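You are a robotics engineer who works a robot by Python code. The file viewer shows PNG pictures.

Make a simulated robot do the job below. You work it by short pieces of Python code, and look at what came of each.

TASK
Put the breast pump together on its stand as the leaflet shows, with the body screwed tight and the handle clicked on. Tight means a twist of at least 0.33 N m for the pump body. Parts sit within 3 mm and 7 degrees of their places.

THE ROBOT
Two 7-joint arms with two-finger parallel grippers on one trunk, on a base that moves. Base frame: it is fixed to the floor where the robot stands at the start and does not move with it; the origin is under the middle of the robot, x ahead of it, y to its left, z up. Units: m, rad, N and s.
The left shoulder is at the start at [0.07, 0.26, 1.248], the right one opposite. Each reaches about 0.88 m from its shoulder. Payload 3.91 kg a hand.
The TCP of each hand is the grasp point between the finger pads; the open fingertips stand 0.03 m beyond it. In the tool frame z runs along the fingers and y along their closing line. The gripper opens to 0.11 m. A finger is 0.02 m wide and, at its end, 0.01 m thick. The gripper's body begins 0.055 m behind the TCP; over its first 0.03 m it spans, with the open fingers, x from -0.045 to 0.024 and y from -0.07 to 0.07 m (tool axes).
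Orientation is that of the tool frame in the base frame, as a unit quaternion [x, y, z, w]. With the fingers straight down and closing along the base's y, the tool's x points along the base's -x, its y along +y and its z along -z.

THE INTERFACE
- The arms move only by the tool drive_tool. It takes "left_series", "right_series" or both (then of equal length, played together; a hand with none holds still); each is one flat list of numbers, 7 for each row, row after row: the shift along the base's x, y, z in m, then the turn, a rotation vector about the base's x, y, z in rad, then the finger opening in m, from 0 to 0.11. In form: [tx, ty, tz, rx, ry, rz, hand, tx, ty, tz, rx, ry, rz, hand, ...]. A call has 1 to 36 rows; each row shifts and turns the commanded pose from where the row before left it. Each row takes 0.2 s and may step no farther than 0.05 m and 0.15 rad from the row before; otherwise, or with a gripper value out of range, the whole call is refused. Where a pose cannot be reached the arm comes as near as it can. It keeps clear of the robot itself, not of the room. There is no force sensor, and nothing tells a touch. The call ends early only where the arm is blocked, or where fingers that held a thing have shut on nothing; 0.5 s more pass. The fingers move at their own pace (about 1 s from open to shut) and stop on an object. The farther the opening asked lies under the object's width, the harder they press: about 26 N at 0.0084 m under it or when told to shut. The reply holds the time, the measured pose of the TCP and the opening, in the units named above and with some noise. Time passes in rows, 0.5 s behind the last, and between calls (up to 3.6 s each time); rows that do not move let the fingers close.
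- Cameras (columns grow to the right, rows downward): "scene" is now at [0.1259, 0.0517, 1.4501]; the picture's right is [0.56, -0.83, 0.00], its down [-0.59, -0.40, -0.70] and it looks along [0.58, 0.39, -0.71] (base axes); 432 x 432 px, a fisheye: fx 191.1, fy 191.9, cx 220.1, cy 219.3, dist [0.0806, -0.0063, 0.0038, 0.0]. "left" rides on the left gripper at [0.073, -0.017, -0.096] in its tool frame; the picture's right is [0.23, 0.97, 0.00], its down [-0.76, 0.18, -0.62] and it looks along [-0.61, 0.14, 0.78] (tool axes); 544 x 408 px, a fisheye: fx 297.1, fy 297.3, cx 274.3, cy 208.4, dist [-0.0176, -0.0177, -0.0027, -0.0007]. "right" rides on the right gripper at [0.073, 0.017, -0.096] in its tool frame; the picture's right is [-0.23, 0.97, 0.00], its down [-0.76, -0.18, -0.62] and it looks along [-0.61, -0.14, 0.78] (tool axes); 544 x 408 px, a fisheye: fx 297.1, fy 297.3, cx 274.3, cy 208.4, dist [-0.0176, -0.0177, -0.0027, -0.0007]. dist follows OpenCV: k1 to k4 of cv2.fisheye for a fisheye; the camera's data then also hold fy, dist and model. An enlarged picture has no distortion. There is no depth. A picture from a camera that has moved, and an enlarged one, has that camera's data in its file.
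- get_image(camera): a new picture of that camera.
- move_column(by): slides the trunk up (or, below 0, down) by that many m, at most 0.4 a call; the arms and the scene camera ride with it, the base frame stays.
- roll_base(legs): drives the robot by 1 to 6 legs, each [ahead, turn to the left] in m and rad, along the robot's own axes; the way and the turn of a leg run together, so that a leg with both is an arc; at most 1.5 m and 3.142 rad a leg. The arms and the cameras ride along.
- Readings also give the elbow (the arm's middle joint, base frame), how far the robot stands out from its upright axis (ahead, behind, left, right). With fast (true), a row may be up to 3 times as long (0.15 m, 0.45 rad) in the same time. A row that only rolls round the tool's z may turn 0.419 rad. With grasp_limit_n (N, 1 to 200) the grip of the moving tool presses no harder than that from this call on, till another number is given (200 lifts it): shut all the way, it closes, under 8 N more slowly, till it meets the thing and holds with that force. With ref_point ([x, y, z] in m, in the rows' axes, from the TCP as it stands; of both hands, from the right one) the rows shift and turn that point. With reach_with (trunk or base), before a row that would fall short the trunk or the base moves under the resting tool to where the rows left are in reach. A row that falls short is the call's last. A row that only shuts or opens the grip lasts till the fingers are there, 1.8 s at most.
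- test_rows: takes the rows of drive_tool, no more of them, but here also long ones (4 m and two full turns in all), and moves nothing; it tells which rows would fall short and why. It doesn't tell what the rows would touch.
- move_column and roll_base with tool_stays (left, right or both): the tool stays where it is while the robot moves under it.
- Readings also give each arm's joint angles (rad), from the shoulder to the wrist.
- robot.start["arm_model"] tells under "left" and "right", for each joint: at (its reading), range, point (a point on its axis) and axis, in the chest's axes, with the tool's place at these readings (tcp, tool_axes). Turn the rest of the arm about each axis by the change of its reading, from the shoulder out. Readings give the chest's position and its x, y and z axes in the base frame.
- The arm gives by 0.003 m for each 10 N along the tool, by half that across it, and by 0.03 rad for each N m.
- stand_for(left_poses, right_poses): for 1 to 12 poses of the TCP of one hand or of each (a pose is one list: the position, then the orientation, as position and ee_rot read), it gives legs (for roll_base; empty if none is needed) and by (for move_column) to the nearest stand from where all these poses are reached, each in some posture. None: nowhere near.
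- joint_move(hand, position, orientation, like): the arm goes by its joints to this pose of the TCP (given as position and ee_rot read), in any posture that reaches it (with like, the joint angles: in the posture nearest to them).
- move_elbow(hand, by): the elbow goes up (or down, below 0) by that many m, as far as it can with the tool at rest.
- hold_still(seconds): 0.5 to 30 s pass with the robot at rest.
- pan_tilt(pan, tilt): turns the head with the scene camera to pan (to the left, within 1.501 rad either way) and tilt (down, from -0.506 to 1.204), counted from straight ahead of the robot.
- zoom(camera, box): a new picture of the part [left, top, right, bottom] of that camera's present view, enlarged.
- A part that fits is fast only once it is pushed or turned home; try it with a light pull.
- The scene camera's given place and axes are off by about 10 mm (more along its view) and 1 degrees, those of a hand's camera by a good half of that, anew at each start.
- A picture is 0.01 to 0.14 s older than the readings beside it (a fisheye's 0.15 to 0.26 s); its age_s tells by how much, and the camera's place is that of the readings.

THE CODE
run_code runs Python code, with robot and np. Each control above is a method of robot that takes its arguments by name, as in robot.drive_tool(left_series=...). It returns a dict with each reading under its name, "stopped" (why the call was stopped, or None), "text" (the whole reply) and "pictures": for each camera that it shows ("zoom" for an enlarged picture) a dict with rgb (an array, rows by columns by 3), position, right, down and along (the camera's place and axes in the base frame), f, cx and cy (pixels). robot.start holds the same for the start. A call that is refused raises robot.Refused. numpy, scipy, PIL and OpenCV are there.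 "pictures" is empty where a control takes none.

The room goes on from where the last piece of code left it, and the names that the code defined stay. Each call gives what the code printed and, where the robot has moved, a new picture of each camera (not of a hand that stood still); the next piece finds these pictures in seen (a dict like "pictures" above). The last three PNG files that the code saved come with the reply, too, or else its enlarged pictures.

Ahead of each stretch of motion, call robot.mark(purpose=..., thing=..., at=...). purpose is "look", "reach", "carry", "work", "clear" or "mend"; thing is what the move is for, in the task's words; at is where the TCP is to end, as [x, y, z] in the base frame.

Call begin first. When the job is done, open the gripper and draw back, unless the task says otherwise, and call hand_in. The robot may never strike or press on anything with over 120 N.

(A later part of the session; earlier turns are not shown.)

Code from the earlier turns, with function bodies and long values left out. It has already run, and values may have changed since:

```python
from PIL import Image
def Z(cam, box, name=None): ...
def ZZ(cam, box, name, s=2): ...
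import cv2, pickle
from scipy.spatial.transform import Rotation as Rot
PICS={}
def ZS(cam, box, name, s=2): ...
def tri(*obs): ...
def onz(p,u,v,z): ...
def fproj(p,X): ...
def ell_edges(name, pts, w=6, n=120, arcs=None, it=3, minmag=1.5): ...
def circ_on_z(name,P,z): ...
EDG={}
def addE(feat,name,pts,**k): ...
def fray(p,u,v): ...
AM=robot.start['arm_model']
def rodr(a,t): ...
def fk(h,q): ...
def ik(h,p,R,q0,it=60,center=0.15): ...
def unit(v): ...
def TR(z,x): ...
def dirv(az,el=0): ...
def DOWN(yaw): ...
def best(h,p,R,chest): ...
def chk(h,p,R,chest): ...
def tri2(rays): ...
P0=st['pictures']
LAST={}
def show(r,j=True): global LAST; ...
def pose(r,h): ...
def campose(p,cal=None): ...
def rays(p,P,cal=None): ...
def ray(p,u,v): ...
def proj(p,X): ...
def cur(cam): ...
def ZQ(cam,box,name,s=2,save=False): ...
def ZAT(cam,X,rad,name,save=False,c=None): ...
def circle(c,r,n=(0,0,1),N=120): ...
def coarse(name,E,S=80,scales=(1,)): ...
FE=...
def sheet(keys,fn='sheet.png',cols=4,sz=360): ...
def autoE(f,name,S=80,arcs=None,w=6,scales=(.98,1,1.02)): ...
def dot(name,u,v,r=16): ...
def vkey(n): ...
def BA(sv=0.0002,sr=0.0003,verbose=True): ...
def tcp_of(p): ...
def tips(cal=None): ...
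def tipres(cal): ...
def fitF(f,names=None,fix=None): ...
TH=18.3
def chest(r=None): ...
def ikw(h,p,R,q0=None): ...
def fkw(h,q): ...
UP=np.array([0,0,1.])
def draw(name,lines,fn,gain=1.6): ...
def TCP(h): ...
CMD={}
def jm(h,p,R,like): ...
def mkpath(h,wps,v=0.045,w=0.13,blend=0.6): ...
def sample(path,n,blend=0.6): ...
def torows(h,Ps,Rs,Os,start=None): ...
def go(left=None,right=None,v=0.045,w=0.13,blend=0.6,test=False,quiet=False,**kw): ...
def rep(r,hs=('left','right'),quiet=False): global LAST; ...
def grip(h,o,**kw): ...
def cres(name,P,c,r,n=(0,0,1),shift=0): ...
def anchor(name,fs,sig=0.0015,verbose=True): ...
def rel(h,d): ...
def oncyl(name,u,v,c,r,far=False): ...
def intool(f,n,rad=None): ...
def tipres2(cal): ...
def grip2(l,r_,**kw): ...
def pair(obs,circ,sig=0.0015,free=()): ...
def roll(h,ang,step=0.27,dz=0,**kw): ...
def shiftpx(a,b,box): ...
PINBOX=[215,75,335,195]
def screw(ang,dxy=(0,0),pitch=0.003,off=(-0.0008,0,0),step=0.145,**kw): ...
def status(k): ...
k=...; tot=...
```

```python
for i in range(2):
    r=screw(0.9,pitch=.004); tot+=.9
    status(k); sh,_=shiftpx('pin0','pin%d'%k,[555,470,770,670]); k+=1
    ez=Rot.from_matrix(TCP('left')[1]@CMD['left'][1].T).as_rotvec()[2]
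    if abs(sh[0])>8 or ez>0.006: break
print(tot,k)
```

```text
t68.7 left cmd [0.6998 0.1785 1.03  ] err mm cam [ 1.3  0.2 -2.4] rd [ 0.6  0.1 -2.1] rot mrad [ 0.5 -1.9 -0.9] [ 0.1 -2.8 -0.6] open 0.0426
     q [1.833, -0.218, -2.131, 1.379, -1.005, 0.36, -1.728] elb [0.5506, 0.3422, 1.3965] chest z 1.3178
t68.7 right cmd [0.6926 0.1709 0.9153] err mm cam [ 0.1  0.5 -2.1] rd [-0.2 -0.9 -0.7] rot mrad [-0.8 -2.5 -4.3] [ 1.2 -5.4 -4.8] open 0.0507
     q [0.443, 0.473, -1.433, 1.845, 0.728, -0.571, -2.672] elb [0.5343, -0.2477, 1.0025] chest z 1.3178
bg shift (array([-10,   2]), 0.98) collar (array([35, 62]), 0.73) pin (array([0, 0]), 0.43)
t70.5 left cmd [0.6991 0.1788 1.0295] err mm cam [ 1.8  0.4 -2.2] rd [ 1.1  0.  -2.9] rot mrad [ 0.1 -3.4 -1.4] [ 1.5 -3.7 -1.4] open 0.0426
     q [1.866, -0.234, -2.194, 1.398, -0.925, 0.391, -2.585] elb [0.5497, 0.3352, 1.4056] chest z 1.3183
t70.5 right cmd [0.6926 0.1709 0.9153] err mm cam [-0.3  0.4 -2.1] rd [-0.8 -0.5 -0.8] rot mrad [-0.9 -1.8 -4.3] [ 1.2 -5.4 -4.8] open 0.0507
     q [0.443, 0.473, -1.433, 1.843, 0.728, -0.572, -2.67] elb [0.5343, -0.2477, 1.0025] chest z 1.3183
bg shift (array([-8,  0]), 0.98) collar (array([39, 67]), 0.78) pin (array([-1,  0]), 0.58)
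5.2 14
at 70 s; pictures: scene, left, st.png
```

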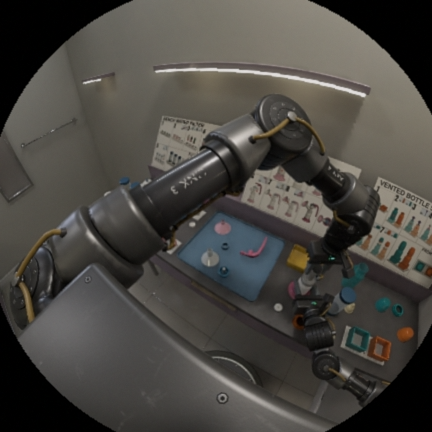

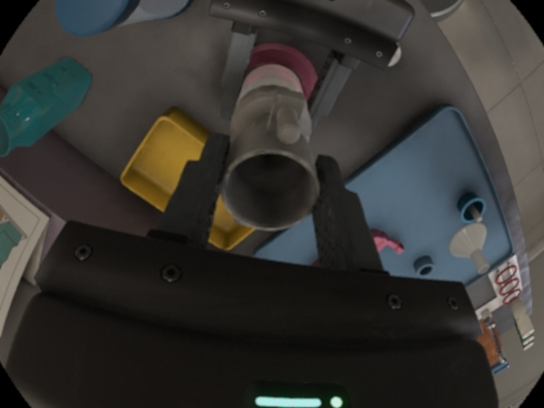

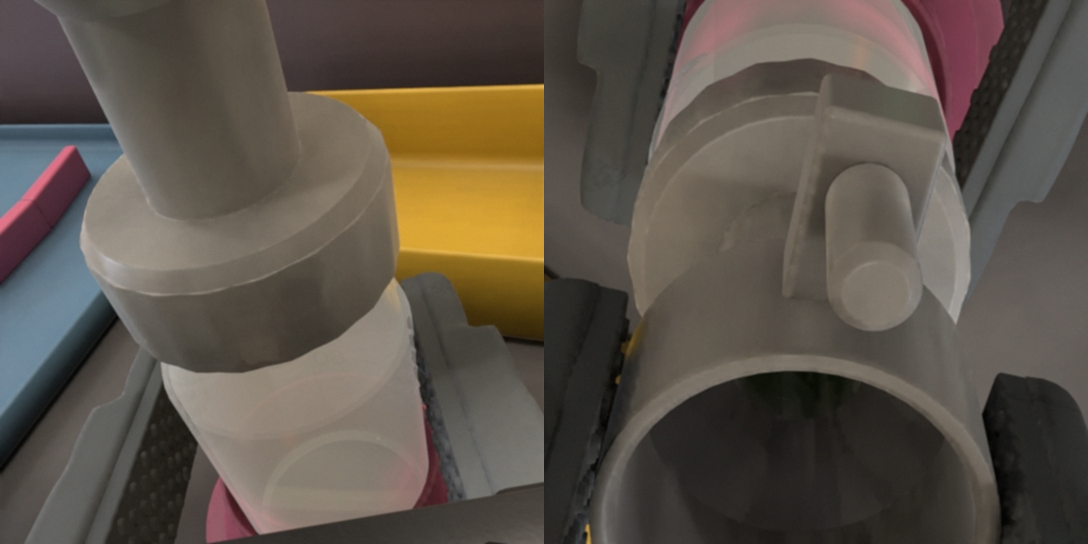

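```python
grip('right',0.060)
r=roll('left',-5.3,step=.38)
status(k); k+=1
grip('right',0.0)
tot=0
for a in (1.1,0.55,0.45):
    r=screw(a,pitch=.004); tot+=a
    status(k); sh,_=shiftpx('pin0','pin%d'%k,[555,470,770,670]); k+=1
    ez=Rot.from_matrix(TCP('left')[1]@CMD['left'][1].T).as_rotvec()[2]
    if abs(sh[0])>8 or ez>0.006: break
print(tot,k)
```

```text
t71.2 right cmd [0.6926 0.1709 0.9153] err mm cam [-0.7  1.2 -2.8] rd [-0.9 -0.3 -0.9] rot mrad [-1.1 -2.2 -0.2] [ 1.  -3.7 -1.8] open 0.0597
t74.4 left cmd [0.6991 0.1788 1.0295] err mm cam [ 0.7  0.7 -1. ] rd [ 0.5  0.6 -0.7] rot mrad [-1.8  0.3 -5.3] [-1.8  2.2 -5.9] open 0.0426
     q [1.71, -0.168, -1.913, 1.316, -1.248, 0.225, 2.536] elb [0.5569, 0.3604, 1.3605] chest z 1.3168
t74.4 right cmd [0.6926 0.1709 0.9153] err mm cam [-0.7  1.1 -2.6] rd [-0.8 -0.5 -0.7] rot mrad [-1.1 -1.8 -0.2] [-1.6 -1.8 -3. ] open 0.0597
     q [0.445, 0.475, -1.433, 1.848, 0.723, -0.572, -2.669] elb [0.5328, -0.2521, 1.0042] chest z 1.3168
bg shift (array([-4,  0]), 0.98) collar (array([43, 71]), 0.68) pin (array([-2, -1]), 0.81)
t75.6 right cmd [0.6926 0.1709 0.9153] err mm cam [-0.4  0.9 -2.6] rd [-0.6 -0.6 -0.7] rot mrad [-0.6 -2.2 -0.2] [-1.6 -1.8 -3. ] open 0.05
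t77.6 left cmd [0.6997 0.1794 1.0288] err mm cam [ 0.9  1.2 -1.8] rd [ 0.5  1.  -2. ] rot mrad [-2.3 -3.  -5.2] [-1.2 -1.6 -5.7] open 0.0426
     q [1.81, -0.201, -2.094, 1.374, -1.045, 0.335, 1.543] elb [0.5539, 0.3465, 1.3894] chest z 1.3173
t77.6 right cmd [0.6926 0.1709 0.9153] err mm cam [-0.3  0.8 -2.3] rd [-1.  -0.7 -0.8] rot mrad [-2.3 -7.9 -2.4] [-0.5 -7.4 -1.2] open 0.05
     q [0.443, 0.473, -1.435, 1.845, 0.73, -0.567, -2.676] elb [0.5328, -0.2521, 1.0042] chest z 1.3173
bg shift (array([-9,  3]), 0.98) collar (array([45, 72]), 0.69) pin (array([-1,  0]), 0.61)
t78.7 left cmd [0.7001 0.1794 1.0284] err mm cam [ 0.8 -0.2 -2.9] rd [ 0.1  1.3 -1.6] rot mrad [-2.1 -0.3 -4.4] [-2.8  0.4 -3.3] open 0.0426
     q [1.843, -0.22, -2.157, 1.382, -0.972, 0.375, 1.03] elb [0.5522, 0.3409, 1.3975] chest z 1.319
t78.7 right cmd [0.6926 0.1709 0.9153] err mm cam [-0.7  0.2 -1.8] rd [-0.8 -0.7 -0.7] rot mrad [-0.2 -6.8 -1.8] [-1.9 -3.2  1.6] open 0.05
     q [0.445, 0.473, -1.433, 1.845, 0.726, -0.569, -2.672] elb [0.5328, -0.2521, 1.0042] chest z 1.319
bg shift (array([-8,  2]), 0.98) collar (array([42, 76]), 0.68) pin (array([0, 0]), 0.59)
t79.8 left cmd [0.7004 0.1792 1.0281] err mm cam [-1.1 -0.4 -2.4] rd [-0.1 -1.1 -1.5] rot mrad [3.1 2.2 1.6] [ 4.5 -0.2  3. ] open 0.042
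     q [1.831, -0.22, -2.136, 1.374, -1.0, 0.363, 0.574] elb [0.5506, 0.3397, 1.3963] chest z 1.319
t79.8 right cmd [0.6926 0.1709 0.9153] err mm cam [-0.5 -0.7 -0.6] rd [-0.6 -1.  -0.8] rot mrad [ 0.7 -5.  -9.7] [  0.6  -6.  -11.1] open 0.05
     q [0.442, 0.469, -1.431, 1.843, 0.735, -0.572, -2.677] elb [0.5326, -0.2502, 1.0002] chest z 1.319
bg shift (array([-18,   1]), 0.97) collar (array([43, 77]), 0.67) pin (array([-80, -41]), 0.46)
2.1 18
at 80 s; pictures: scene, left, st.png
```

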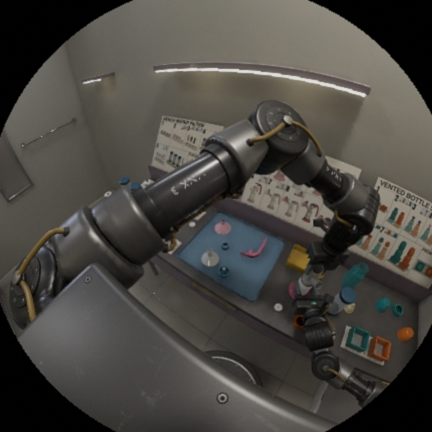

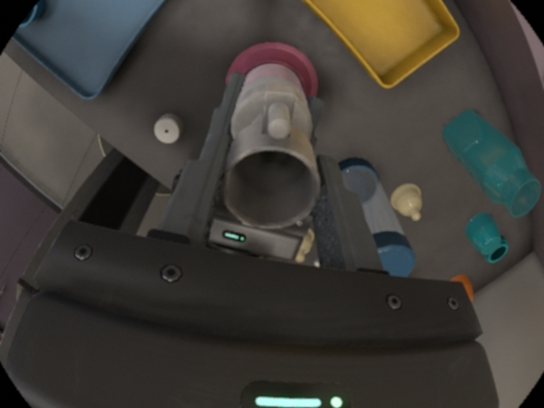

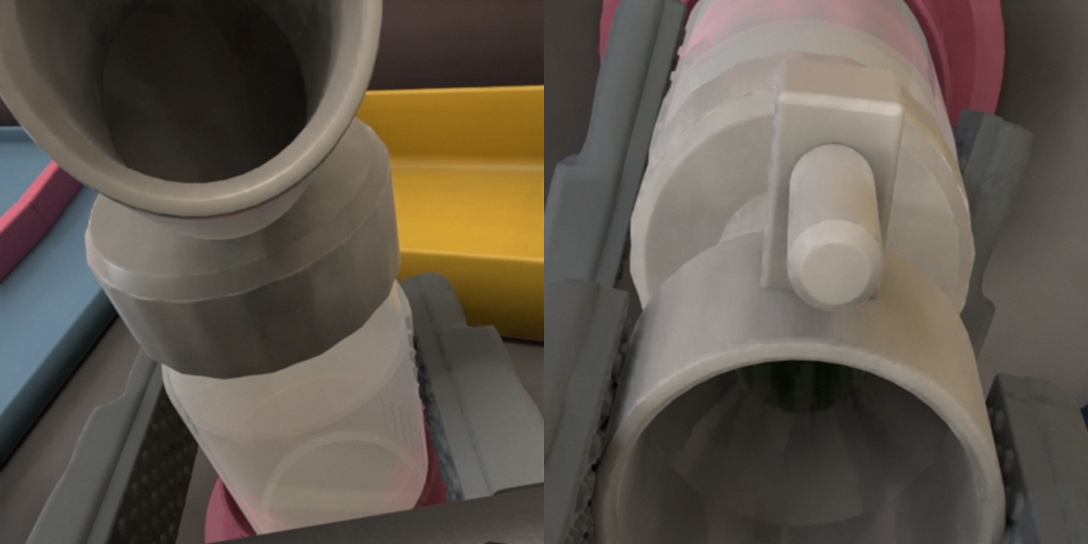

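```python
grip('left',0.0,grasp_limit_n=200)
status(k); k+=1
r=roll('left',0.20,step=.05); rep(r,['right'])
status(k); k+=1
print(k)
```

```text
t80.3 left cmd [0.7004 0.1792 1.0281] err mm cam [ 0.1 -0.4 -1.8] rd [-0.1 -1.2 -1.5] rot mrad [ 2.1 -0.4 -2.4] [ 1.8  0.8 -1.5] open 0.0421
bg shift (array([-17,   1]), 0.97) collar (array([43, 77]), 0.67) pin (array([-115,  -43]), 0.44)
t81.6 left cmd [0.7004 0.1792 1.0281] err mm cam [ 0.4  1.5 -2.3] rd [ 1.2  0.8 -2.6] rot mrad [ 0.5 -0.1 16.7] [-1.9 -0.6 16.1] open 0.0417
     q [1.831, -0.218, -2.136, 1.372, -1.0, 0.367, 0.384] elb [0.5511, 0.3421, 1.3944] chest z 1.3185
t81.6 right cmd [0.6926 0.1709 0.9153] err mm cam [-0.9 -0.3 -1.4] rd [-0.9 -0.5 -0.6] rot mrad [ -0.7  -2.1 -20.8] [ -1.8  -0.1 -22.3] open 0.0506
     q [0.436, 0.463, -1.429, 1.845, 0.75, -0.583, -2.69] elb [0.5342, -0.2477, 1.0001] chest z 1.3185
t81.6 right cmd [0.6926 0.1709 0.9153] err mm cam [-0.9 -0.3 -1.4] rd [-0.9 -0.5 -0.6] rot mrad [ -0.7  -2.1 -20.8] [ -1.8  -0.1 -22.3] open 0.0506
     q [0.436, 0.463, -1.429, 1.845, 0.75, -0.583, -2.69] elb [0.5342, -0.2477, 1.0001] chest z 1.3185
bg shift (array([-27,  -2]), 0.9) collar (array([46, 75]), 0.68) pin (array([-195,  -30]), 0.44)
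20
at 82 s; pictures: scene, left, st.png
```

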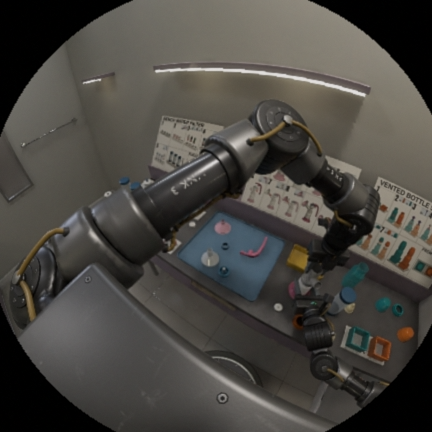

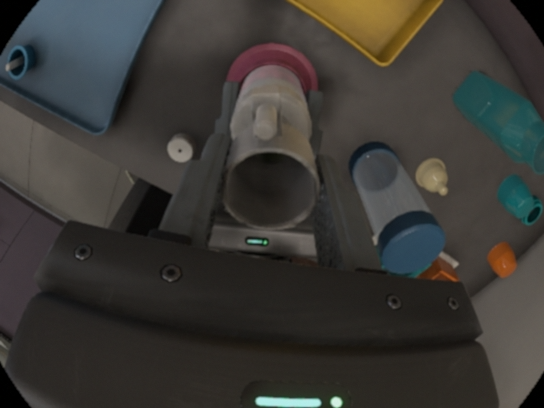

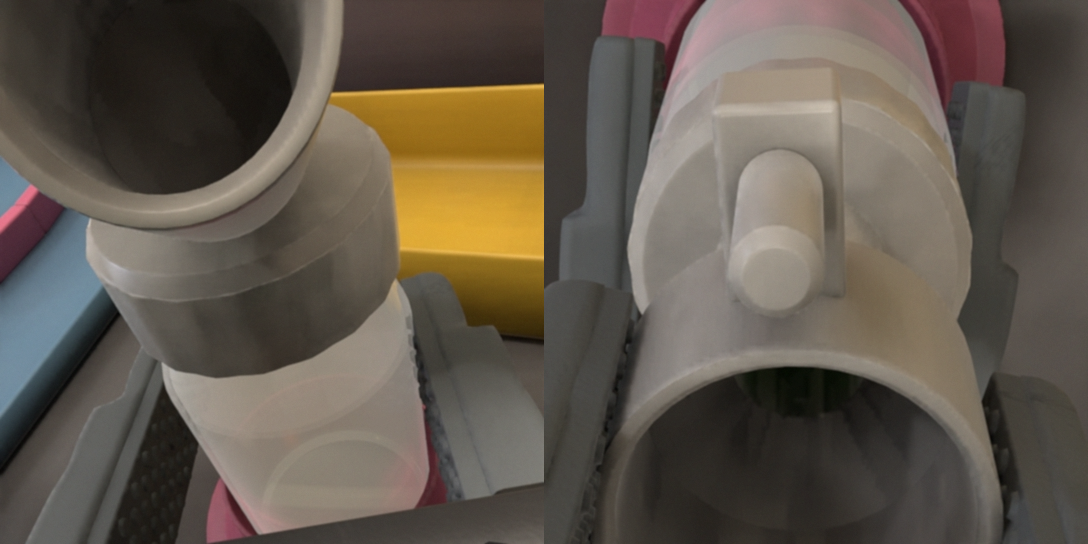

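```python
AX=np.array([.7005,.1795,0]); zc=1.0215
for paz in (54,68,80,95):
    port=AX+[0,0,zc-.0296]-0.046*dirv(paz); a=dirv(paz,-35); Rr=TR(a,UP)
    print('pin az',paz)
    for d in (0.06,0.11,0.16):
        q,e,m=ikw('right',port-d*a,Rr,[0.9,0.7,-1.3,2.2,-0.5,-0.8,-1.7]); el_=fkw('right',q)[2][3]
        print('   ins',d,q.round(2),round(e,4),round(m,2),'elb v %.2f z %.2f'%(el_@dirv(TH+90),el_[2]))
    q,e,m=ikw('left',AX+[0,0,1.01]+0.06*dirv(paz)-0.024*dirv(paz-90),TR(dirv(paz-90,0),UP),[0.9,0.5,-1.5,1.9,0,-0.5,-2]); print('   handle',q.round(2),round(e,4),round(m,2),fkw('left',q)[2][3].round(2))
    q,e,m=ikw('left',AX+[0,0,.92],TR(dirv(paz-90,-12),UP),[0.9,0.5,-1.5,1.9,0,-0.5,-2]); print('   hold',q.round(2),round(e,4),round(m,2),fkw('left',q)[2][3].round(2))
```

```text
pin az 54
   ins 0.06 [ 0.76  0.73 -1.19  2.41 -0.66 -1.11 -1.53] 0.0 0.1 elb v -0.49 z 1.11
   ins 0.11 [ 1.1   0.81 -1.55  2.51 -0.65 -1.18 -1.24] 0.0337 0.0 elb v -0.52 z 1.19
   ins 0.16 [ 1.41  0.87 -1.86  2.51 -0.65 -1.25 -1.02] 0.1231 0.0 elb v -0.53 z 1.27
   handle [ 0.81  0.55 -1.58  1.74  0.42 -0.09 -2.27] 0.0 0.73 [0.36 0.57 1.09]
   hold [ 0.78  0.4  -1.69  1.63  0.4  -0.25 -2.29] 0.0 0.71 [0.38 0.52 1.06]
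pin az 68
   ins 0.06 [ 0.77  0.85 -1.12  2.32 -0.63 -0.69 -1.74] 0.0 0.2 elb v -0.53 z 1.13
   ins 0.11 [ 0.85  0.99 -1.16  2.45 -0.64 -0.66 -1.63] 0.0 0.06 elb v -0.56 z 1.17
   ins 0.16 [ 0.94  1.14 -1.21  2.51 -0.63 -0.61 -1.55] 0.0291 0.0 elb v -0.59 z 1.22
   handle [ 0.73  0.5  -1.62  1.84  0.71 -0.35 -2.47] 0.0 0.53 [0.35 0.55 1.06]
   hold [ 0.73  0.32 -1.76  1.65  0.69 -0.49 -2.4 ] 0.0 0.6 [0.38 0.49 1.04]
pin az 80
   ins 0.06 [ 0.86  0.9  -1.15  2.18 -0.64 -0.35 -1.87] 0.0 0.33 elb v -0.54 z 1.16
   ins 0.11 [ 0.88  1.03 -1.11  2.28 -0.66 -0.29 -1.81] 0.0 0.23 elb v -0.57 z 1.19
   ins 0.16 [ 0.91  1.18 -1.09  2.36 -0.66 -0.2  -1.76] 0.0 0.15 elb v -0.60 z 1.23
   handle [ 0.61  0.4  -1.59  1.88  0.97 -0.47 -2.74] 0.0 0.26 [0.34 0.51 1.02]
   hold [ 0.67  0.22 -1.78  1.61  0.97 -0.64 -2.56] 0.0 0.45 [0.38 0.45 1.02]
pin az 95
   ins 0.06 [ 1.04  0.89 -1.3   1.97 -0.66  0.04 -2.04] 0.0 0.54 elb v -0.54 z 1.19
   ins 0.11 [ 1.07  1.01 -1.26  2.03 -0.7   0.12 -2.01] 0.0 0.48 elb v -0.57 z 1.22
   ins 0.16 [ 1.11  1.12 -1.22  2.06 -0.73  0.22 -2.  ] 0.0 0.45 elb v -0.59 z 1.24
   handle [ 0.45  0.21 -1.5   1.86  1.28 -0.47 -3.  ] 0.0328 0.0 [0.32 0.43 0.98]
   hold [ 0.52  0.06 -1.64  1.5   1.24 -0.67 -2.84] 0.0 0.17 [0.36 0.38 0.99]
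at 82 s; pictures: none, as the robot has not moved
```

```python
c=cur('scene'); VV=dirv(TH+90); UU=dirv(TH)
PICS['sc']=dict(c); s=2.5; PICS['sc'].update(rgb=cv2.resize(c['rgb'],None,fx=s,fy=s,interpolation=cv2.INTER_CUBIC),f=c['f']*s,fy=c['fy']*s,cx=(c['cx']+.5)*s-.5,cy=(c['cy']+.5)*s-.5)
L=lambda a,b:np.r_[np.linspace(a,b,20),np.linspace(b,a,20)]
draw('sc',[L(-0.0*UU-.62*VV,1.0*UU-.62*VV),L(.31*UU-.62*VV,.31*UU-.62*VV+UP*1.3),L(.55*UU-.62*VV+.85*UP,1.1*UU-.62*VV+.85*UP)],'a.png')
print('table corner',onz('S5',760,660,.85)@np.c_[UU,VV],onz('S5',590,355,.85)@np.c_[UU,VV])
for q in ((162,104),(110,35),(190,129)):
    o,d=fray(P0['right'],*q); print((o+d*(0-o[2])/d[2])@np.c_[UU,VV])
L0=LAST
for dz in (0.1,):
  LAST=dict(L0); LAST['chest position']=list(np.array(L0['chest position'])+[0,0,dz])
  for paz in (54,62,70,78):
    port=AX+[0,0,zc-.0296]-0.046*dirv(paz); a=dirv(paz,-35); Rr=TR(a,UP)
    print('dz',dz,'pin az',paz)
    for d in (0.06,0.11,0.14):
        q,e,m=ikw('right',port-d*a,Rr,[0.6,0.6,-1.1,2.2,-0.4,-0.8,-1.7]); el_=fkw('right',q)[2][3]
        print('   ins',d,q.round(2),round(e,4),round(m,2),'elb v %.2f z %.2f'%(el_@dirv(TH+90),el_[2]))
  for p in ([.674,.603,.92],[.53,.506,.92],[.72,.41,.885]):
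    q,e,m=ikw('left',p,DOWN(TH),[1.3,0.5,-1.75,1.2,-1.2,0,2.]); print(p,q.round(2),round(e,4),round(m,2))
LAST=L0
```

```text
table corner [ 0.5456 -0.6139] [ 0.7802 -0.6151]
[ 0.3125 -0.6328]
[-0.1085 -0.6221]
[ 0.4852 -0.6029]
dz 0.1 pin az 54
   ins 0.06 [ 0.52  0.73 -1.39  2.18  0.2  -0.9  -2.34] 0.0 0.34 elb v -0.49 z 1.16
   ins 0.11 [ 0.11  0.69 -0.81  2.34 -0.19 -0.95 -2.39] 0.0 0.18 elb v -0.48 z 1.12
   ins 0.14 [-0.06  0.57 -0.44  2.43 -0.63 -0.97 -2.24] 0.0 0.08 elb v -0.46 z 1.09
dz 0.1 pin az 62
   ins 0.06 [ 0.54  0.79 -1.28  2.14 -0.1  -0.72 -2.2 ] 0.0 0.38 elb v -0.51 z 1.18
   ins 0.11 [ 0.35  0.86 -1.01  2.29 -0.27 -0.75 -2.18] 0.0 0.23 elb v -0.53 z 1.17
   ins 0.14 [ 0.25  0.9  -0.86  2.37 -0.38 -0.76 -2.14] 0.0 0.14 elb v -0.54 z 1.18
dz 0.1 pin az 70
   ins 0.06 [ 0.6   0.83 -1.26  2.08 -0.26 -0.53 -2.16] 0.0 0.44 elb v -0.52 z 1.20
   ins 0.11 [ 0.49  0.93 -1.07  2.21 -0.37 -0.53 -2.12] 0.0 0.3 elb v -0.55 z 1.21
   ins 0.14 [ 0.43  1.   -0.98  2.29 -0.42 -0.52 -2.09] 0.0 0.23 elb v -0.57 z 1.22
dz 0.1 pin az 78
   ins 0.06 [ 0.69  0.85 -1.28  2.   -0.36 -0.33 -2.16] 0.0 0.52 elb v -0.53 z 1.22
   ins 0.11 [ 0.62  0.97 -1.14  2.12 -0.44 -0.31 -2.13] 0.0 0.4 elb v -0.56 z 1.23
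   ins 0.14 [ 0.57  1.04 -1.06  2.18 -0.48 -0.29 -2.1 ] 0.0 0.33 elb v -0.57 z 1.25
[0.674, 0.603, 0.92] [ 1.18  0.36 -1.59  0.48 -1.17 -0.03  1.69] 0.0 0.29
[0.53, 0.506, 0.92] [ 1.07  0.75 -1.63  1.63 -1.18 -0.38  2.39] 0.0 0.28
[0.72, 0.41, 0.885] [ 0.99  0.06 -0.95  0.44 -1.16 -0.7   1.6 ] 0.0 0.31
at 82 s; pictures: a.png
```

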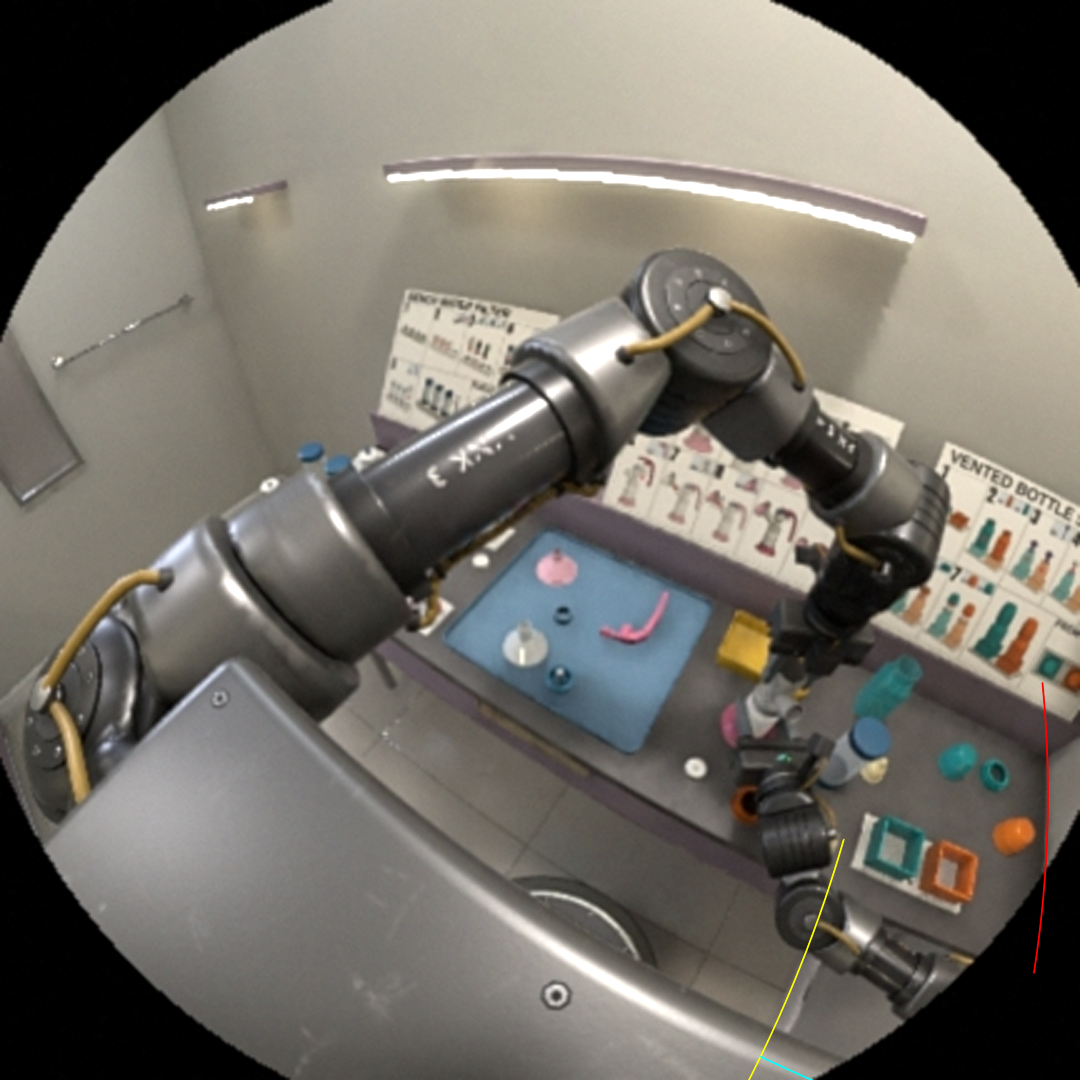

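```python
def swivel(h,p,R,q0,c=None,C=None,nst=40):
    if c is None: c,C=chest()
    pl=C.T@(np.array(p)-c); Rl=C.T@R; q,e,m=ik(h,pl,Rl,q0); out=[]
    if e>1e-3: return out
    for sg in (1,-1):
        qq=q.copy(); prev=None; lst=[]
        for i in range(nst):
            P,RR,pts,axs=fk(h,qq); lst.append((qq.copy(),c+C@pts[3],np.min(np.minimum(qq-AM[h]['_rg'][:,0],AM[h]['_rg'][:,1]-qq))))
            n=np.linalg.svd(np.r_[np.cross(axs,P-pts).T,axs.T])[2][-1]
            n=n*sg*np.sign(n[0]) if prev is None else n*np.sign(n@prev); prev=n
            qq,e,m=ik(h,pl,Rl,qq+0.15*n,it=5,center=0)
            if e>1e-3 or m<0.02: break
        out=(lst[::-1] if sg==1 else out+lst[1:])
    return out
c0,C0=chest()
for drot,dz,back in ((0,0,0),(0,.1,0),(-20,0,0),(-20,.06,0),(0,0,.1)):
  Cc=Rot.from_euler('z',drot,degrees=True).as_matrix()@C0; cc=c0+[0,0,dz]-back*UU
  for paz in (54,):
    port=AX+[0,0,zc-.0296]-0.046*dirv(paz); a=dirv(paz,-35); Rr=TR(a,UP)
    for d in (0.06,0.12):
        o=swivel('right',port-d*a,Rr,[0.6,0.6,-1.1,2.2,-0.4,-0.8,-1.7],cc,Cc)
        print(drot,dz,back,paz,d)
        for q,e,m in o[::4]:
            if e[2]<1.25: print('      ',q.round(2),'v %.2f u %.2f z %.2f m %.2f'%(e@VV,e@UU,e[2],m))
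print(robot.test_rows(right_series=[-.03,-.03,.01,0,0,0,.08]))
```

```text
0 0 0 54 0.06
       [ 1.32  0.7  -2.12  2.41  0.3  -1.12 -1.83] v -0.49 u 0.57 z 1.23 m 0.10
       [ 1.1   0.77 -1.75  2.41 -0.1  -1.12 -1.71] v -0.50 u 0.53 z 1.18 m 0.10
       [ 0.87  0.76 -1.37  2.41 -0.48 -1.11 -1.59] v -0.50 u 0.50 z 1.13 m 0.10
       [ 0.65  0.67 -1.    2.42 -0.87 -1.1  -1.47] v -0.48 u 0.48 z 1.08 m 0.10
       [ 0.48  0.52 -0.65  2.43 -1.28 -1.08 -1.37] v -0.43 u 0.45 z 1.03 m 0.08
0 0 0 54 0.12
0 0.1 0 54 0.06
       [ 0.97  0.69 -2.05  2.17  0.59 -0.92 -2.22] v -0.48 u 0.52 z 1.23 m 0.34
       [ 0.68  0.74 -1.61  2.18  0.33 -0.9  -2.3 ] v -0.49 u 0.46 z 1.18 m 0.34
       [ 0.38  0.7  -1.17  2.18  0.06 -0.9  -2.38] v -0.48 u 0.40 z 1.14 m 0.34
       [ 0.12  0.55 -0.75  2.18 -0.23 -0.9  -2.47] v -0.44 u 0.34 z 1.09 m 0.34
       [-0.06  0.31 -0.37  2.17 -0.56 -0.92 -2.58] v -0.37 u 0.28 z 1.05 m 0.34
       [-0.13  0.01 -0.03  2.16 -0.93 -0.95 -2.68] v -0.27 u 0.26 z 1.04 m 0.32
       [-0.1  -0.29  0.32  2.15 -1.3  -0.99 -2.78] v -0.16 u 0.27 z 1.05 m 0.11
0 0.1 0 54 0.12
       [ 0.91  0.78 -2.08  2.37  0.82 -0.95 -2.5 ] v -0.51 u 0.49 z 1.23 m 0.14
       [ 0.64  0.85 -1.66  2.37  0.49 -0.96 -2.46] v -0.52 u 0.44 z 1.20 m 0.14
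       [ 0.37  0.83 -1.24  2.37  0.18 -0.96 -2.42] v -0.52 u 0.38 z 1.16 m 0.14
       [ 0.12  0.72 -0.83  2.37 -0.17 -0.96 -2.38] v -0.49 u 0.33 z 1.12 m 0.14
       [-0.05  0.53 -0.46  2.37 -0.56 -0.96 -2.33] v -0.44 u 0.29 z 1.08 m 0.14
       [-0.12  0.29 -0.14  2.38 -0.99 -0.95 -2.28] v -0.36 u 0.26 z 1.05 m 0.14
       [-0.11  0.01  0.16  2.38 -1.43 -0.92 -2.24] v -0.27 u 0.26 z 1.04 m 0.03
-20 0 0 54 0.06
       [ 1.23  0.38 -1.72  2.14 -0.41 -0.87 -1.51] v -0.49 u 0.46 z 1.19 m 0.38
       [ 0.93  0.38 -1.31  2.13 -0.71 -0.9  -1.62] v -0.48 u 0.42 z 1.11 m 0.38
       [ 0.66  0.26 -0.92  2.12 -1.03 -0.94 -1.74] v -0.42 u 0.38 z 1.04 m 0.40
       [ 0.45  0.06 -0.55  2.1  -1.38 -1.01 -1.84] v -0.34 u 0.36 z 0.99 m 0.09
-20 0 0 54 0.12
       [ 1.38  0.46 -1.81  2.33 -0.45 -0.92 -1.33] v -0.52 u 0.46 z 1.25 m 0.18
       [ 1.11  0.47 -1.42  2.33 -0.82 -0.92 -1.31] v -0.51 u 0.43 z 1.17 m 0.18
       [ 0.86  0.38 -1.04  2.33 -1.19 -0.91 -1.3 ] v -0.48 u 0.41 z 1.09 m 0.18
-20 0.06 0 54 0.06
       [ 1.04  0.4  -1.72  2.02 -0.19 -0.82 -1.83] v -0.49 u 0.43 z 1.19 m 0.49
       [ 0.74  0.39 -1.3   2.02 -0.44 -0.85 -2.01] v -0.47 u 0.37 z 1.12 m 0.50
       [ 0.46  0.28 -0.9   2.01 -0.7  -0.9  -2.19] v -0.41 u 0.32 z 1.06 m 0.51
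       [ 0.24  0.06 -0.52  1.99 -0.98 -0.97 -2.39] v -0.32 u 0.29 z 1.02 m 0.46
       [ 0.11 -0.22 -0.17  1.97 -1.26 -1.08 -2.6 ] v -0.21 u 0.28 z 1.02 m 0.18
-20 0.06 0 54 0.12
       [ 1.1   0.51 -1.74  2.22 -0.24 -0.9  -1.75] v -0.52 u 0.41 z 1.22 m 0.29
       [ 0.81  0.51 -1.33  2.22 -0.56 -0.91 -1.81] v -0.50 u 0.37 z 1.15 m 0.29
       [ 0.55  0.4  -0.93  2.22 -0.89 -0.92 -1.87] v -0.46 u 0.33 z 1.08 m 0.30
       [ 0.34  0.2  -0.56  2.21 -1.26 -0.95 -1.92] v -0.38 u 0.30 z 1.03 m 0.21
0 0 0.1 54 0.06
       [ 1.24  0.72 -1.7   2.12 -0.32 -0.83 -1.49] v -0.49 u 0.46 z 1.22 m 0.39
       [ 0.94  0.7  -1.26  2.12 -0.58 -0.85 -1.59] v -0.48 u 0.43 z 1.15 m 0.40
       [ 0.67  0.59 -0.83  2.11 -0.85 -0.89 -1.69] v -0.45 u 0.40 z 1.08 m 0.41
       [ 0.48  0.37 -0.43  2.09 -1.17 -0.94 -1.8 ] v -0.39 u 0.36 z 1.01 m 0.30
0 0 0.1 54 0.12
       [ 1.29  0.83 -1.67  2.31 -0.46 -0.88 -1.36] v -0.52 u 0.44 z 1.24 m 0.20
       [ 1.01  0.8  -1.23  2.31 -0.76 -0.88 -1.35] v -0.51 u 0.42 z 1.17 m 0.20
       [ 0.75  0.69 -0.82  2.31 -1.09 -0.88 -1.35] v -0.48 u 0.40 z 1.11 m 0.20
{'stopped': None, 'text': 'every row is in reach', 'every row is in reach': '', 'pictures': {}}
at 82 s; pictures: scene
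```

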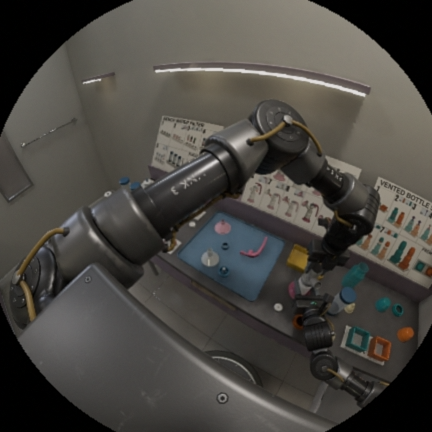

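```python
DS=tri(('L1',249,437),('S2',165,538),('R1',604,569),('r2_body',274,711)); print(DS,FE['dia_in'])
robot.mark(purpose='clear',thing='pump body',at=rel('left',[0,0,.05]).tolist())
r=grip('left',0.052); rep(r,['right'],True)
DI=FE['dia_in'][:3].copy(); RD=DOWN(-85)
robot.mark(purpose='reach',thing='diaphragm',at=(DI+[0,0,.032]).tolist())
r=go(left=[(rel('left',[0,0,.05]),None,None,.025),([.66,.25,1.075],DOWN(-125),0.03),(DI+[.012,-.02,.11],RD,None),(DI+[0,0,.062],None,None,.03)])
ZAT('left',DI,0.035,'l20',save=True); ZAT('scene',AX+[0,0,1.0],0.06,'s20',save=True)
autoE('dia_in','l20',S=70,w=5,scales=(.96,.98,1,1.02,1.04)); td=intool('dia_in','l20'); print(td*1000); sheet([('dia_in','l20')],cols=1)
```

```text
(array([0.5304, 0.4203, 0.8918]), array([0.0005, 0.0003, 0.0007, 0.0004])) [0.5306 0.4205 0.8744 0.017 ]
t82.5 left cmd [0.7004 0.1792 1.0281] err mm cam [-1.   1.3 -3.2] rd [-0.7  0.3 -2.7] rot mrad [ 2.9 -0.4 -1.8] [ 0.   0.  -0.3] open 0.0523
t82.5 right cmd [0.6926 0.1709 0.9153] err mm cam [-0.9  0.7 -1.8] rd [-1.2 -0.4 -0.7] rot mrad [-0.3 -3.8  0.5] [-0.1 -1.1 -1.9] open 0.0501
t85.7 left cmd [0.5306 0.4205 0.9364] err mm cam [ 1.7 -0.1 -2.7] rd [ 2.  -0.7 -1.9] rot mrad [-2.  -1.5 -2.4] [-1.5  1.4 -3.8] open 0.0303
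     q [1.648, 0.531, -2.189, 2.033, -1.016, -0.185, 1.197] elb [0.4519, 0.6, 1.3264] chest z 1.3187
[ 3.3446 -3.3462 61.7393]
at 86 s; pictures: scene, left, l20.png, s20.png, sheet.png
```

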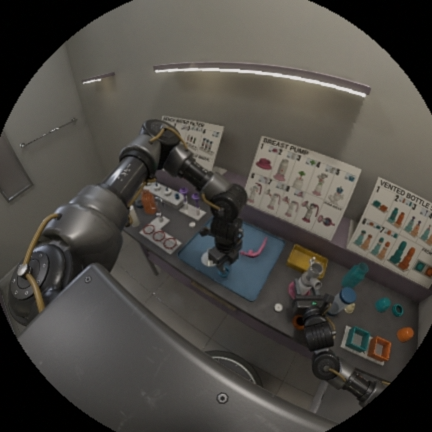

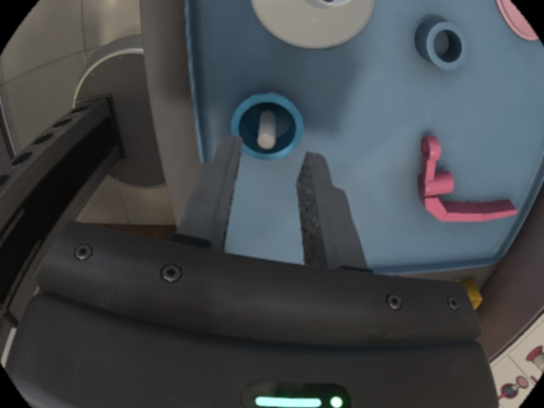

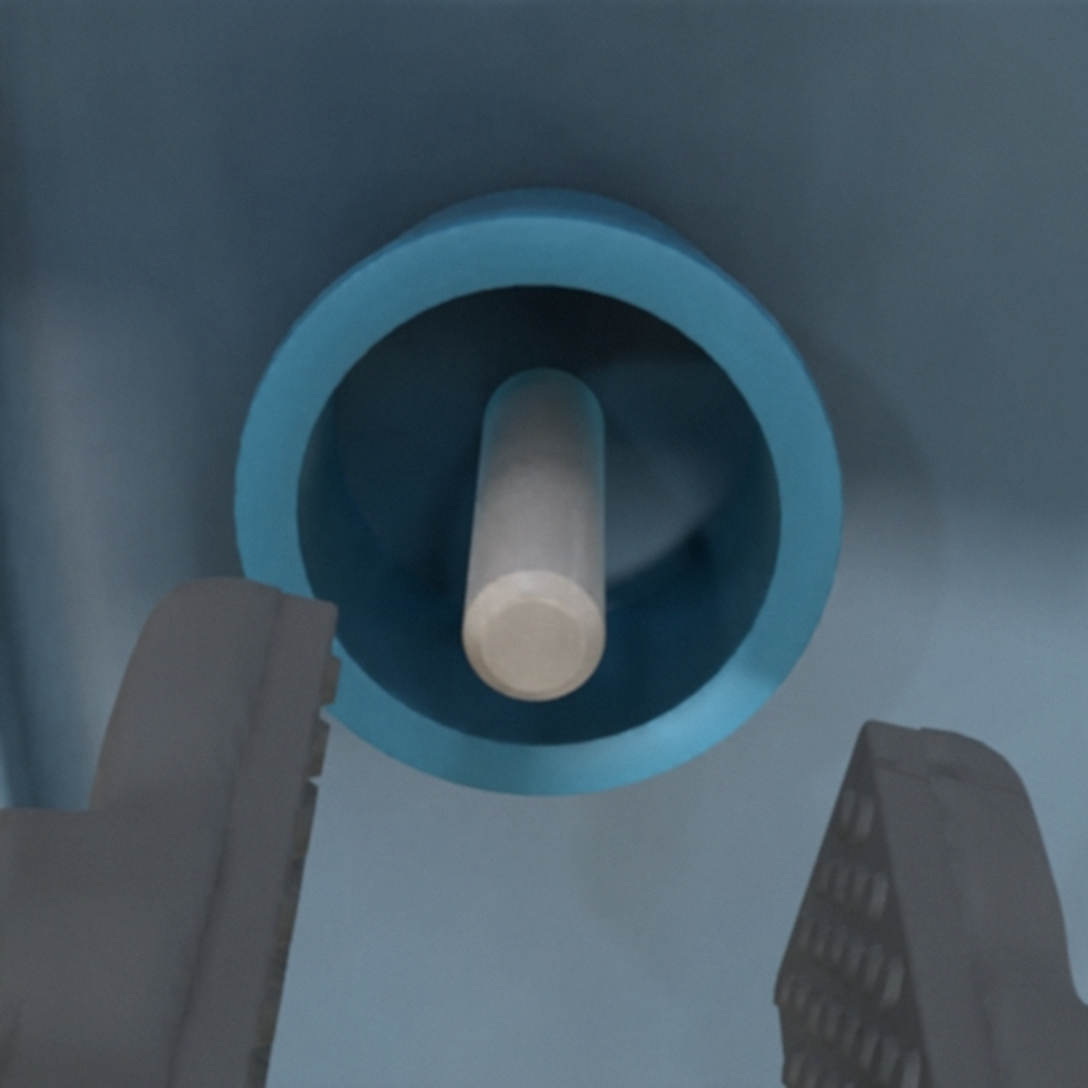

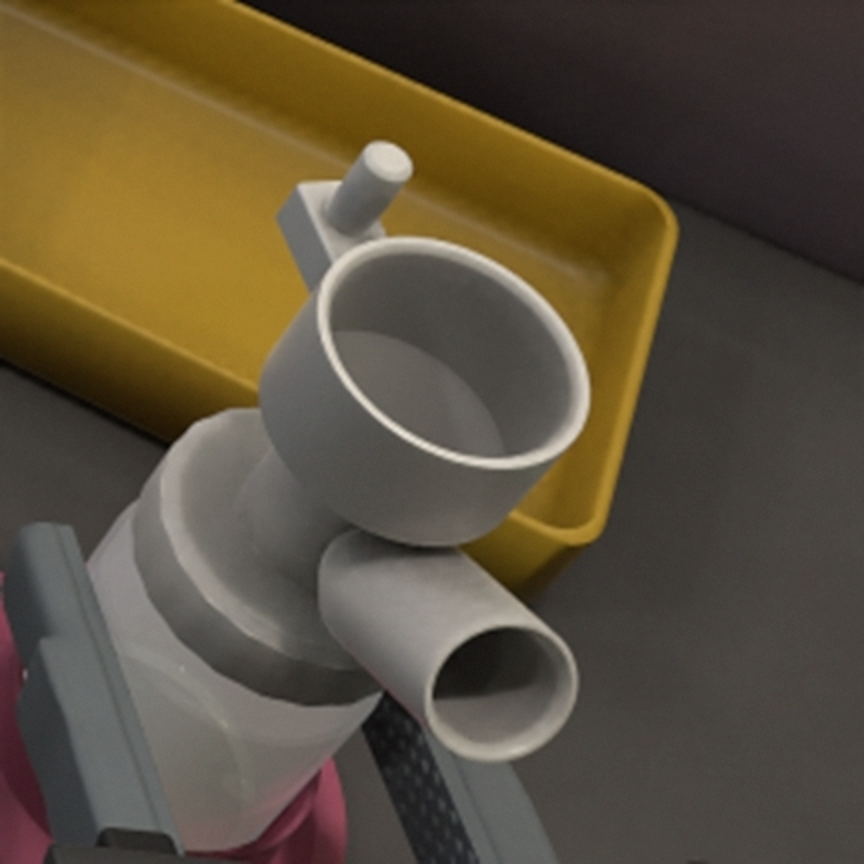

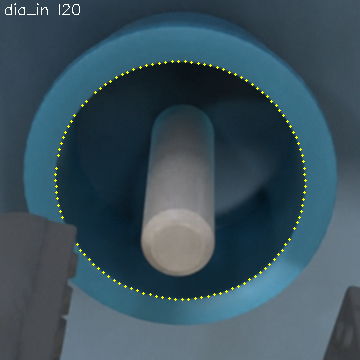

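```python
ZAT('left',[.722,.425,.86],0.07,'l20_han')
addE('cup2','s20',[(317,305),(400,237),(530,285),(590,395),(505,469),(380,420)],w=4)
for z in (1.019,1.022,1.025): print(z,circ_on_z('s20',EDG[('cup2','s20')],z))
CUP2=np.r_[circ_on_z('s20',EDG[('cup2','s20')],1.022)[0],1.022]; pn=onz('s20',387,162,1.029)-CUP2; print(pn,np.hypot(*pn[:2]),np.degrees(np.arctan2(pn[1],pn[0])))
r=go(left=[(rel('left',RD@[td[0],td[1],.010]),None,0.022,.012),(rel('left',RD@(td-[0,0,.0325])),None,None,.012)],quiet=True)
r=grip('left',0.0); assert .005<r['left_opening']<.011
ZAT('left',DI,0.035,'l21')
p1=np.r_[AX[:2],1.022+.0325+.021+.008]
robot.mark(purpose='carry',thing='diaphragm',at=np.r_[AX[:2],1.056].tolist())
r=go(left=[(rel('left',[0,0,.06]),None,None,.03),([.60,.32,1.085],None,None),(p1+[-.01,.015,.025],None,None),(p1+[0,0,.012],None,None,.02),(p1,None,None,.012)])
ZAT('left',CUP2+[0,0,.008],0.038,'l22',save=True);ZAT('scene',CUP2+[0,0,.012],0.042,'s22',save=True);
```

```text
1.019 (array([0.7042, 0.1804]), np.float64(0.02156956045088723), np.float64(4.943504318405666e-05))
1.022 (array([0.7018, 0.1802]), np.float64(0.021439477570917728), np.float64(4.913690763310497e-05))
1.025 (array([0.6994, 0.1801]), np.float64(0.021309394690946552), np.float64(4.883877208214981e-05))
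[0.0184 0.026  0.007 ] 0.031862167517010875 54.718532201926756
t86.8 left cmd [0.527  0.4235 0.9072] err mm cam [ 1.2  0.  -2.8] rd [ 0.7 -0.  -1.9] rot mrad [-1.4 -0.3 -3.1] [-1.5  1.4 -3.8] open 0.0223
t87.3 left cmd [0.527  0.4235 0.9072] err mm cam [ 1.   0.2 -1.6] rd [ 0.9  0.8 -1.4] rot mrad [-2.1 -2.3 -1.9] [-2.8 -0.1 -3.8] open 0.008
t90.3 left cmd [0.7005 0.1795 1.0835] err mm cam [ 1.3 -1.2 -2. ] rd [ 1.1 -1.9 -2.5] rot mrad [-0.2 -0.5 -1.9] [ 0.   0.  -3.8] open 0.008
     q [1.866, -0.175, -1.969, 1.374, -1.182, 0.37, 1.332] elb [0.5451, 0.3553, 1.4163] chest z 1.3186
at 90 s; pictures: scene, left, l22.png, s22.png
```

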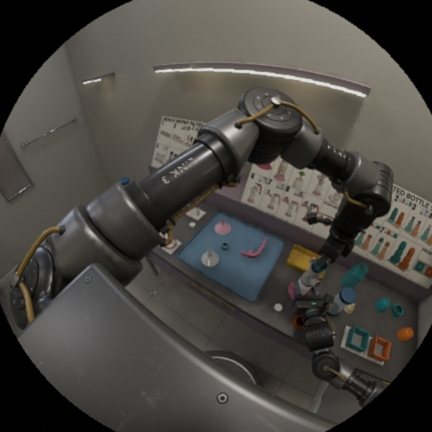

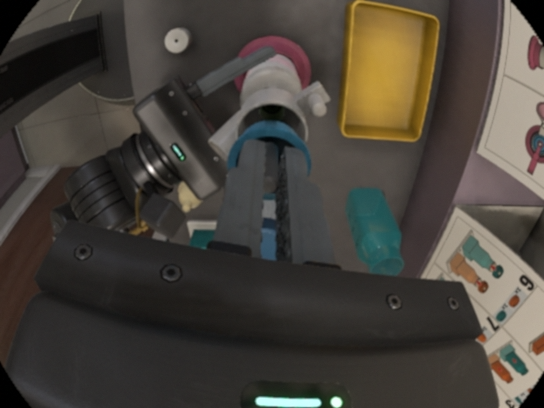

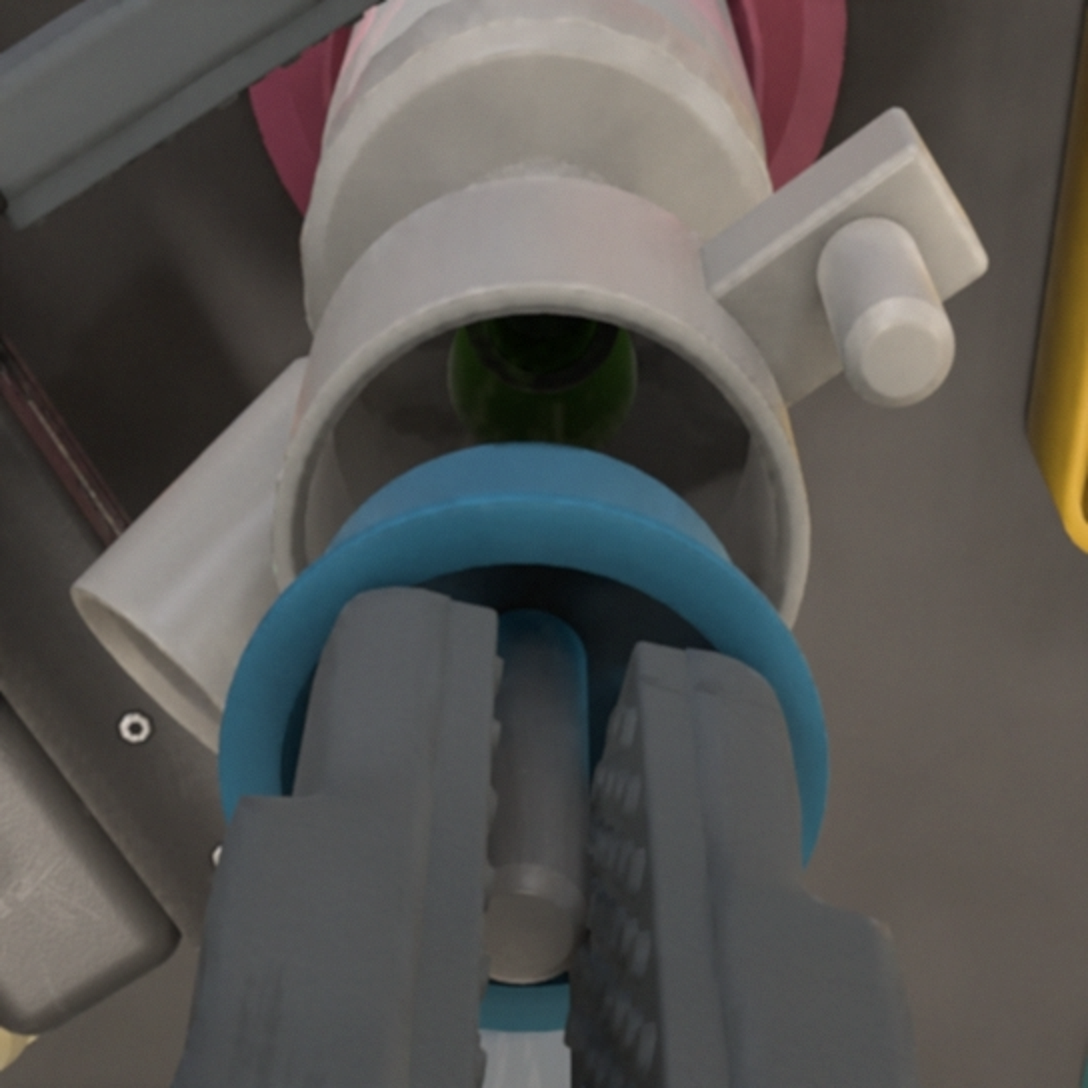

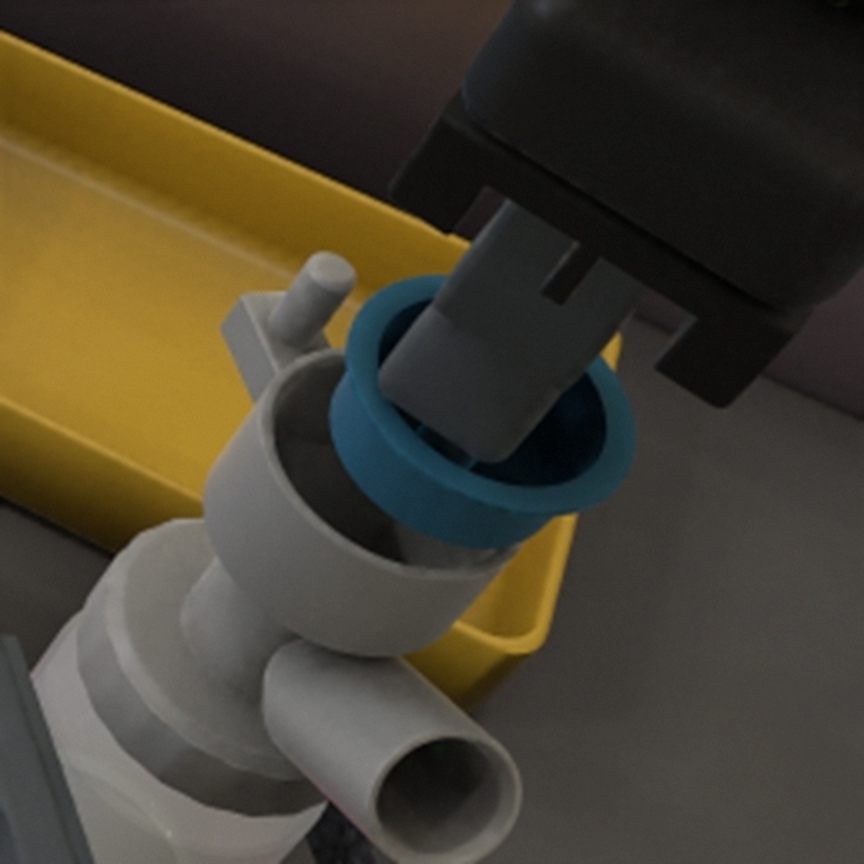

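```python
C=pair({('c','l22'):[(271,535),(290,440),(350,358),(440,302),(545,283),(650,303),(745,365),(795,450),(810,540),(798,615)],
('c','s22'):[(330,349),(290,363),(259,415),(272,475),(330,538),(400,573),(460,580),(505,563)],
('d','l22'):[(218,765),(245,655),(300,578),(420,510),(525,494),(640,512),(745,578),(805,660),(829,770),(812,850),(525,1031)],
('d','s22'):[(440,274),(390,284),(346,345),(365,410),(430,472),(500,508),(560,515),(615,490),(635,440),(618,380)],
('b','l22'):[(360,503),(430,461),(530,442),(620,459),(690,507)],
('b','s22'):[(330,415),(350,470),(400,520),(470,547),(520,540)]},{'c':[CUP2,.0215],'d':[CUP2+[0,0,.028],.0213],'b':[CUP2+[0,0,.008],.018]},free=('b',))
print((C['c']-C['d'])*1000,(C['c']-C['b'])*1000)
P,R=tcp_of('l22'); P=P+C['_shift']['l22']; print([R.T@(C[k]-P)*1000 for k in 'cdb'])
```

```text
{'c': array([0.7006, 0.1796, 1.0238]), 'd': array([0.7008, 0.1755, 1.0523]), 'b': array([0.7007, 0.1754, 1.0338])} radii [0.0174] rms 0.15 shifts {'l22': array([-1.1, -0. ,  0.9]), 's22': array([ 1.1,  0. , -0.9])}
[ -0.2145   4.1082 -28.4383] [-0.1115  4.1482 -9.949 ]
[array([ 1.2989, -0.0378, 58.5503]), array([-2.8205, -0.1615, 30.1131]), array([-2.8465, -0.2759, 48.6023])]
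at 90 s; pictures: none, as the robot has not moved
```

```python
r=go(left=[(rel('left',[-.0002,.0041,-.006]),None,None,.005),(rel('left',[-.0002,.0041,-.024]),None,None,.005)])
ZAT('left',CUP2+[0,0,.008],0.038,'l23',save=True);ZAT('scene',CUP2+[0,0,.012],0.042,'s23',save=True);
```

```text
t92.1 left cmd [0.7003 0.1836 1.0595] err mm cam [-0.8 -0.5 -2.2] rd [ 0.8  1.8 -0.2] rot mrad [-0.5  0.4  0.1] [-1.5  1.4 -3.8] open 0.008
     q [1.824, -0.166, -1.988, 1.375, -1.164, 0.332, 1.326] elb [0.5486, 0.3578, 1.3994] chest z 1.3187
at 92 s; pictures: scene, left, l23.png, s23.png
```

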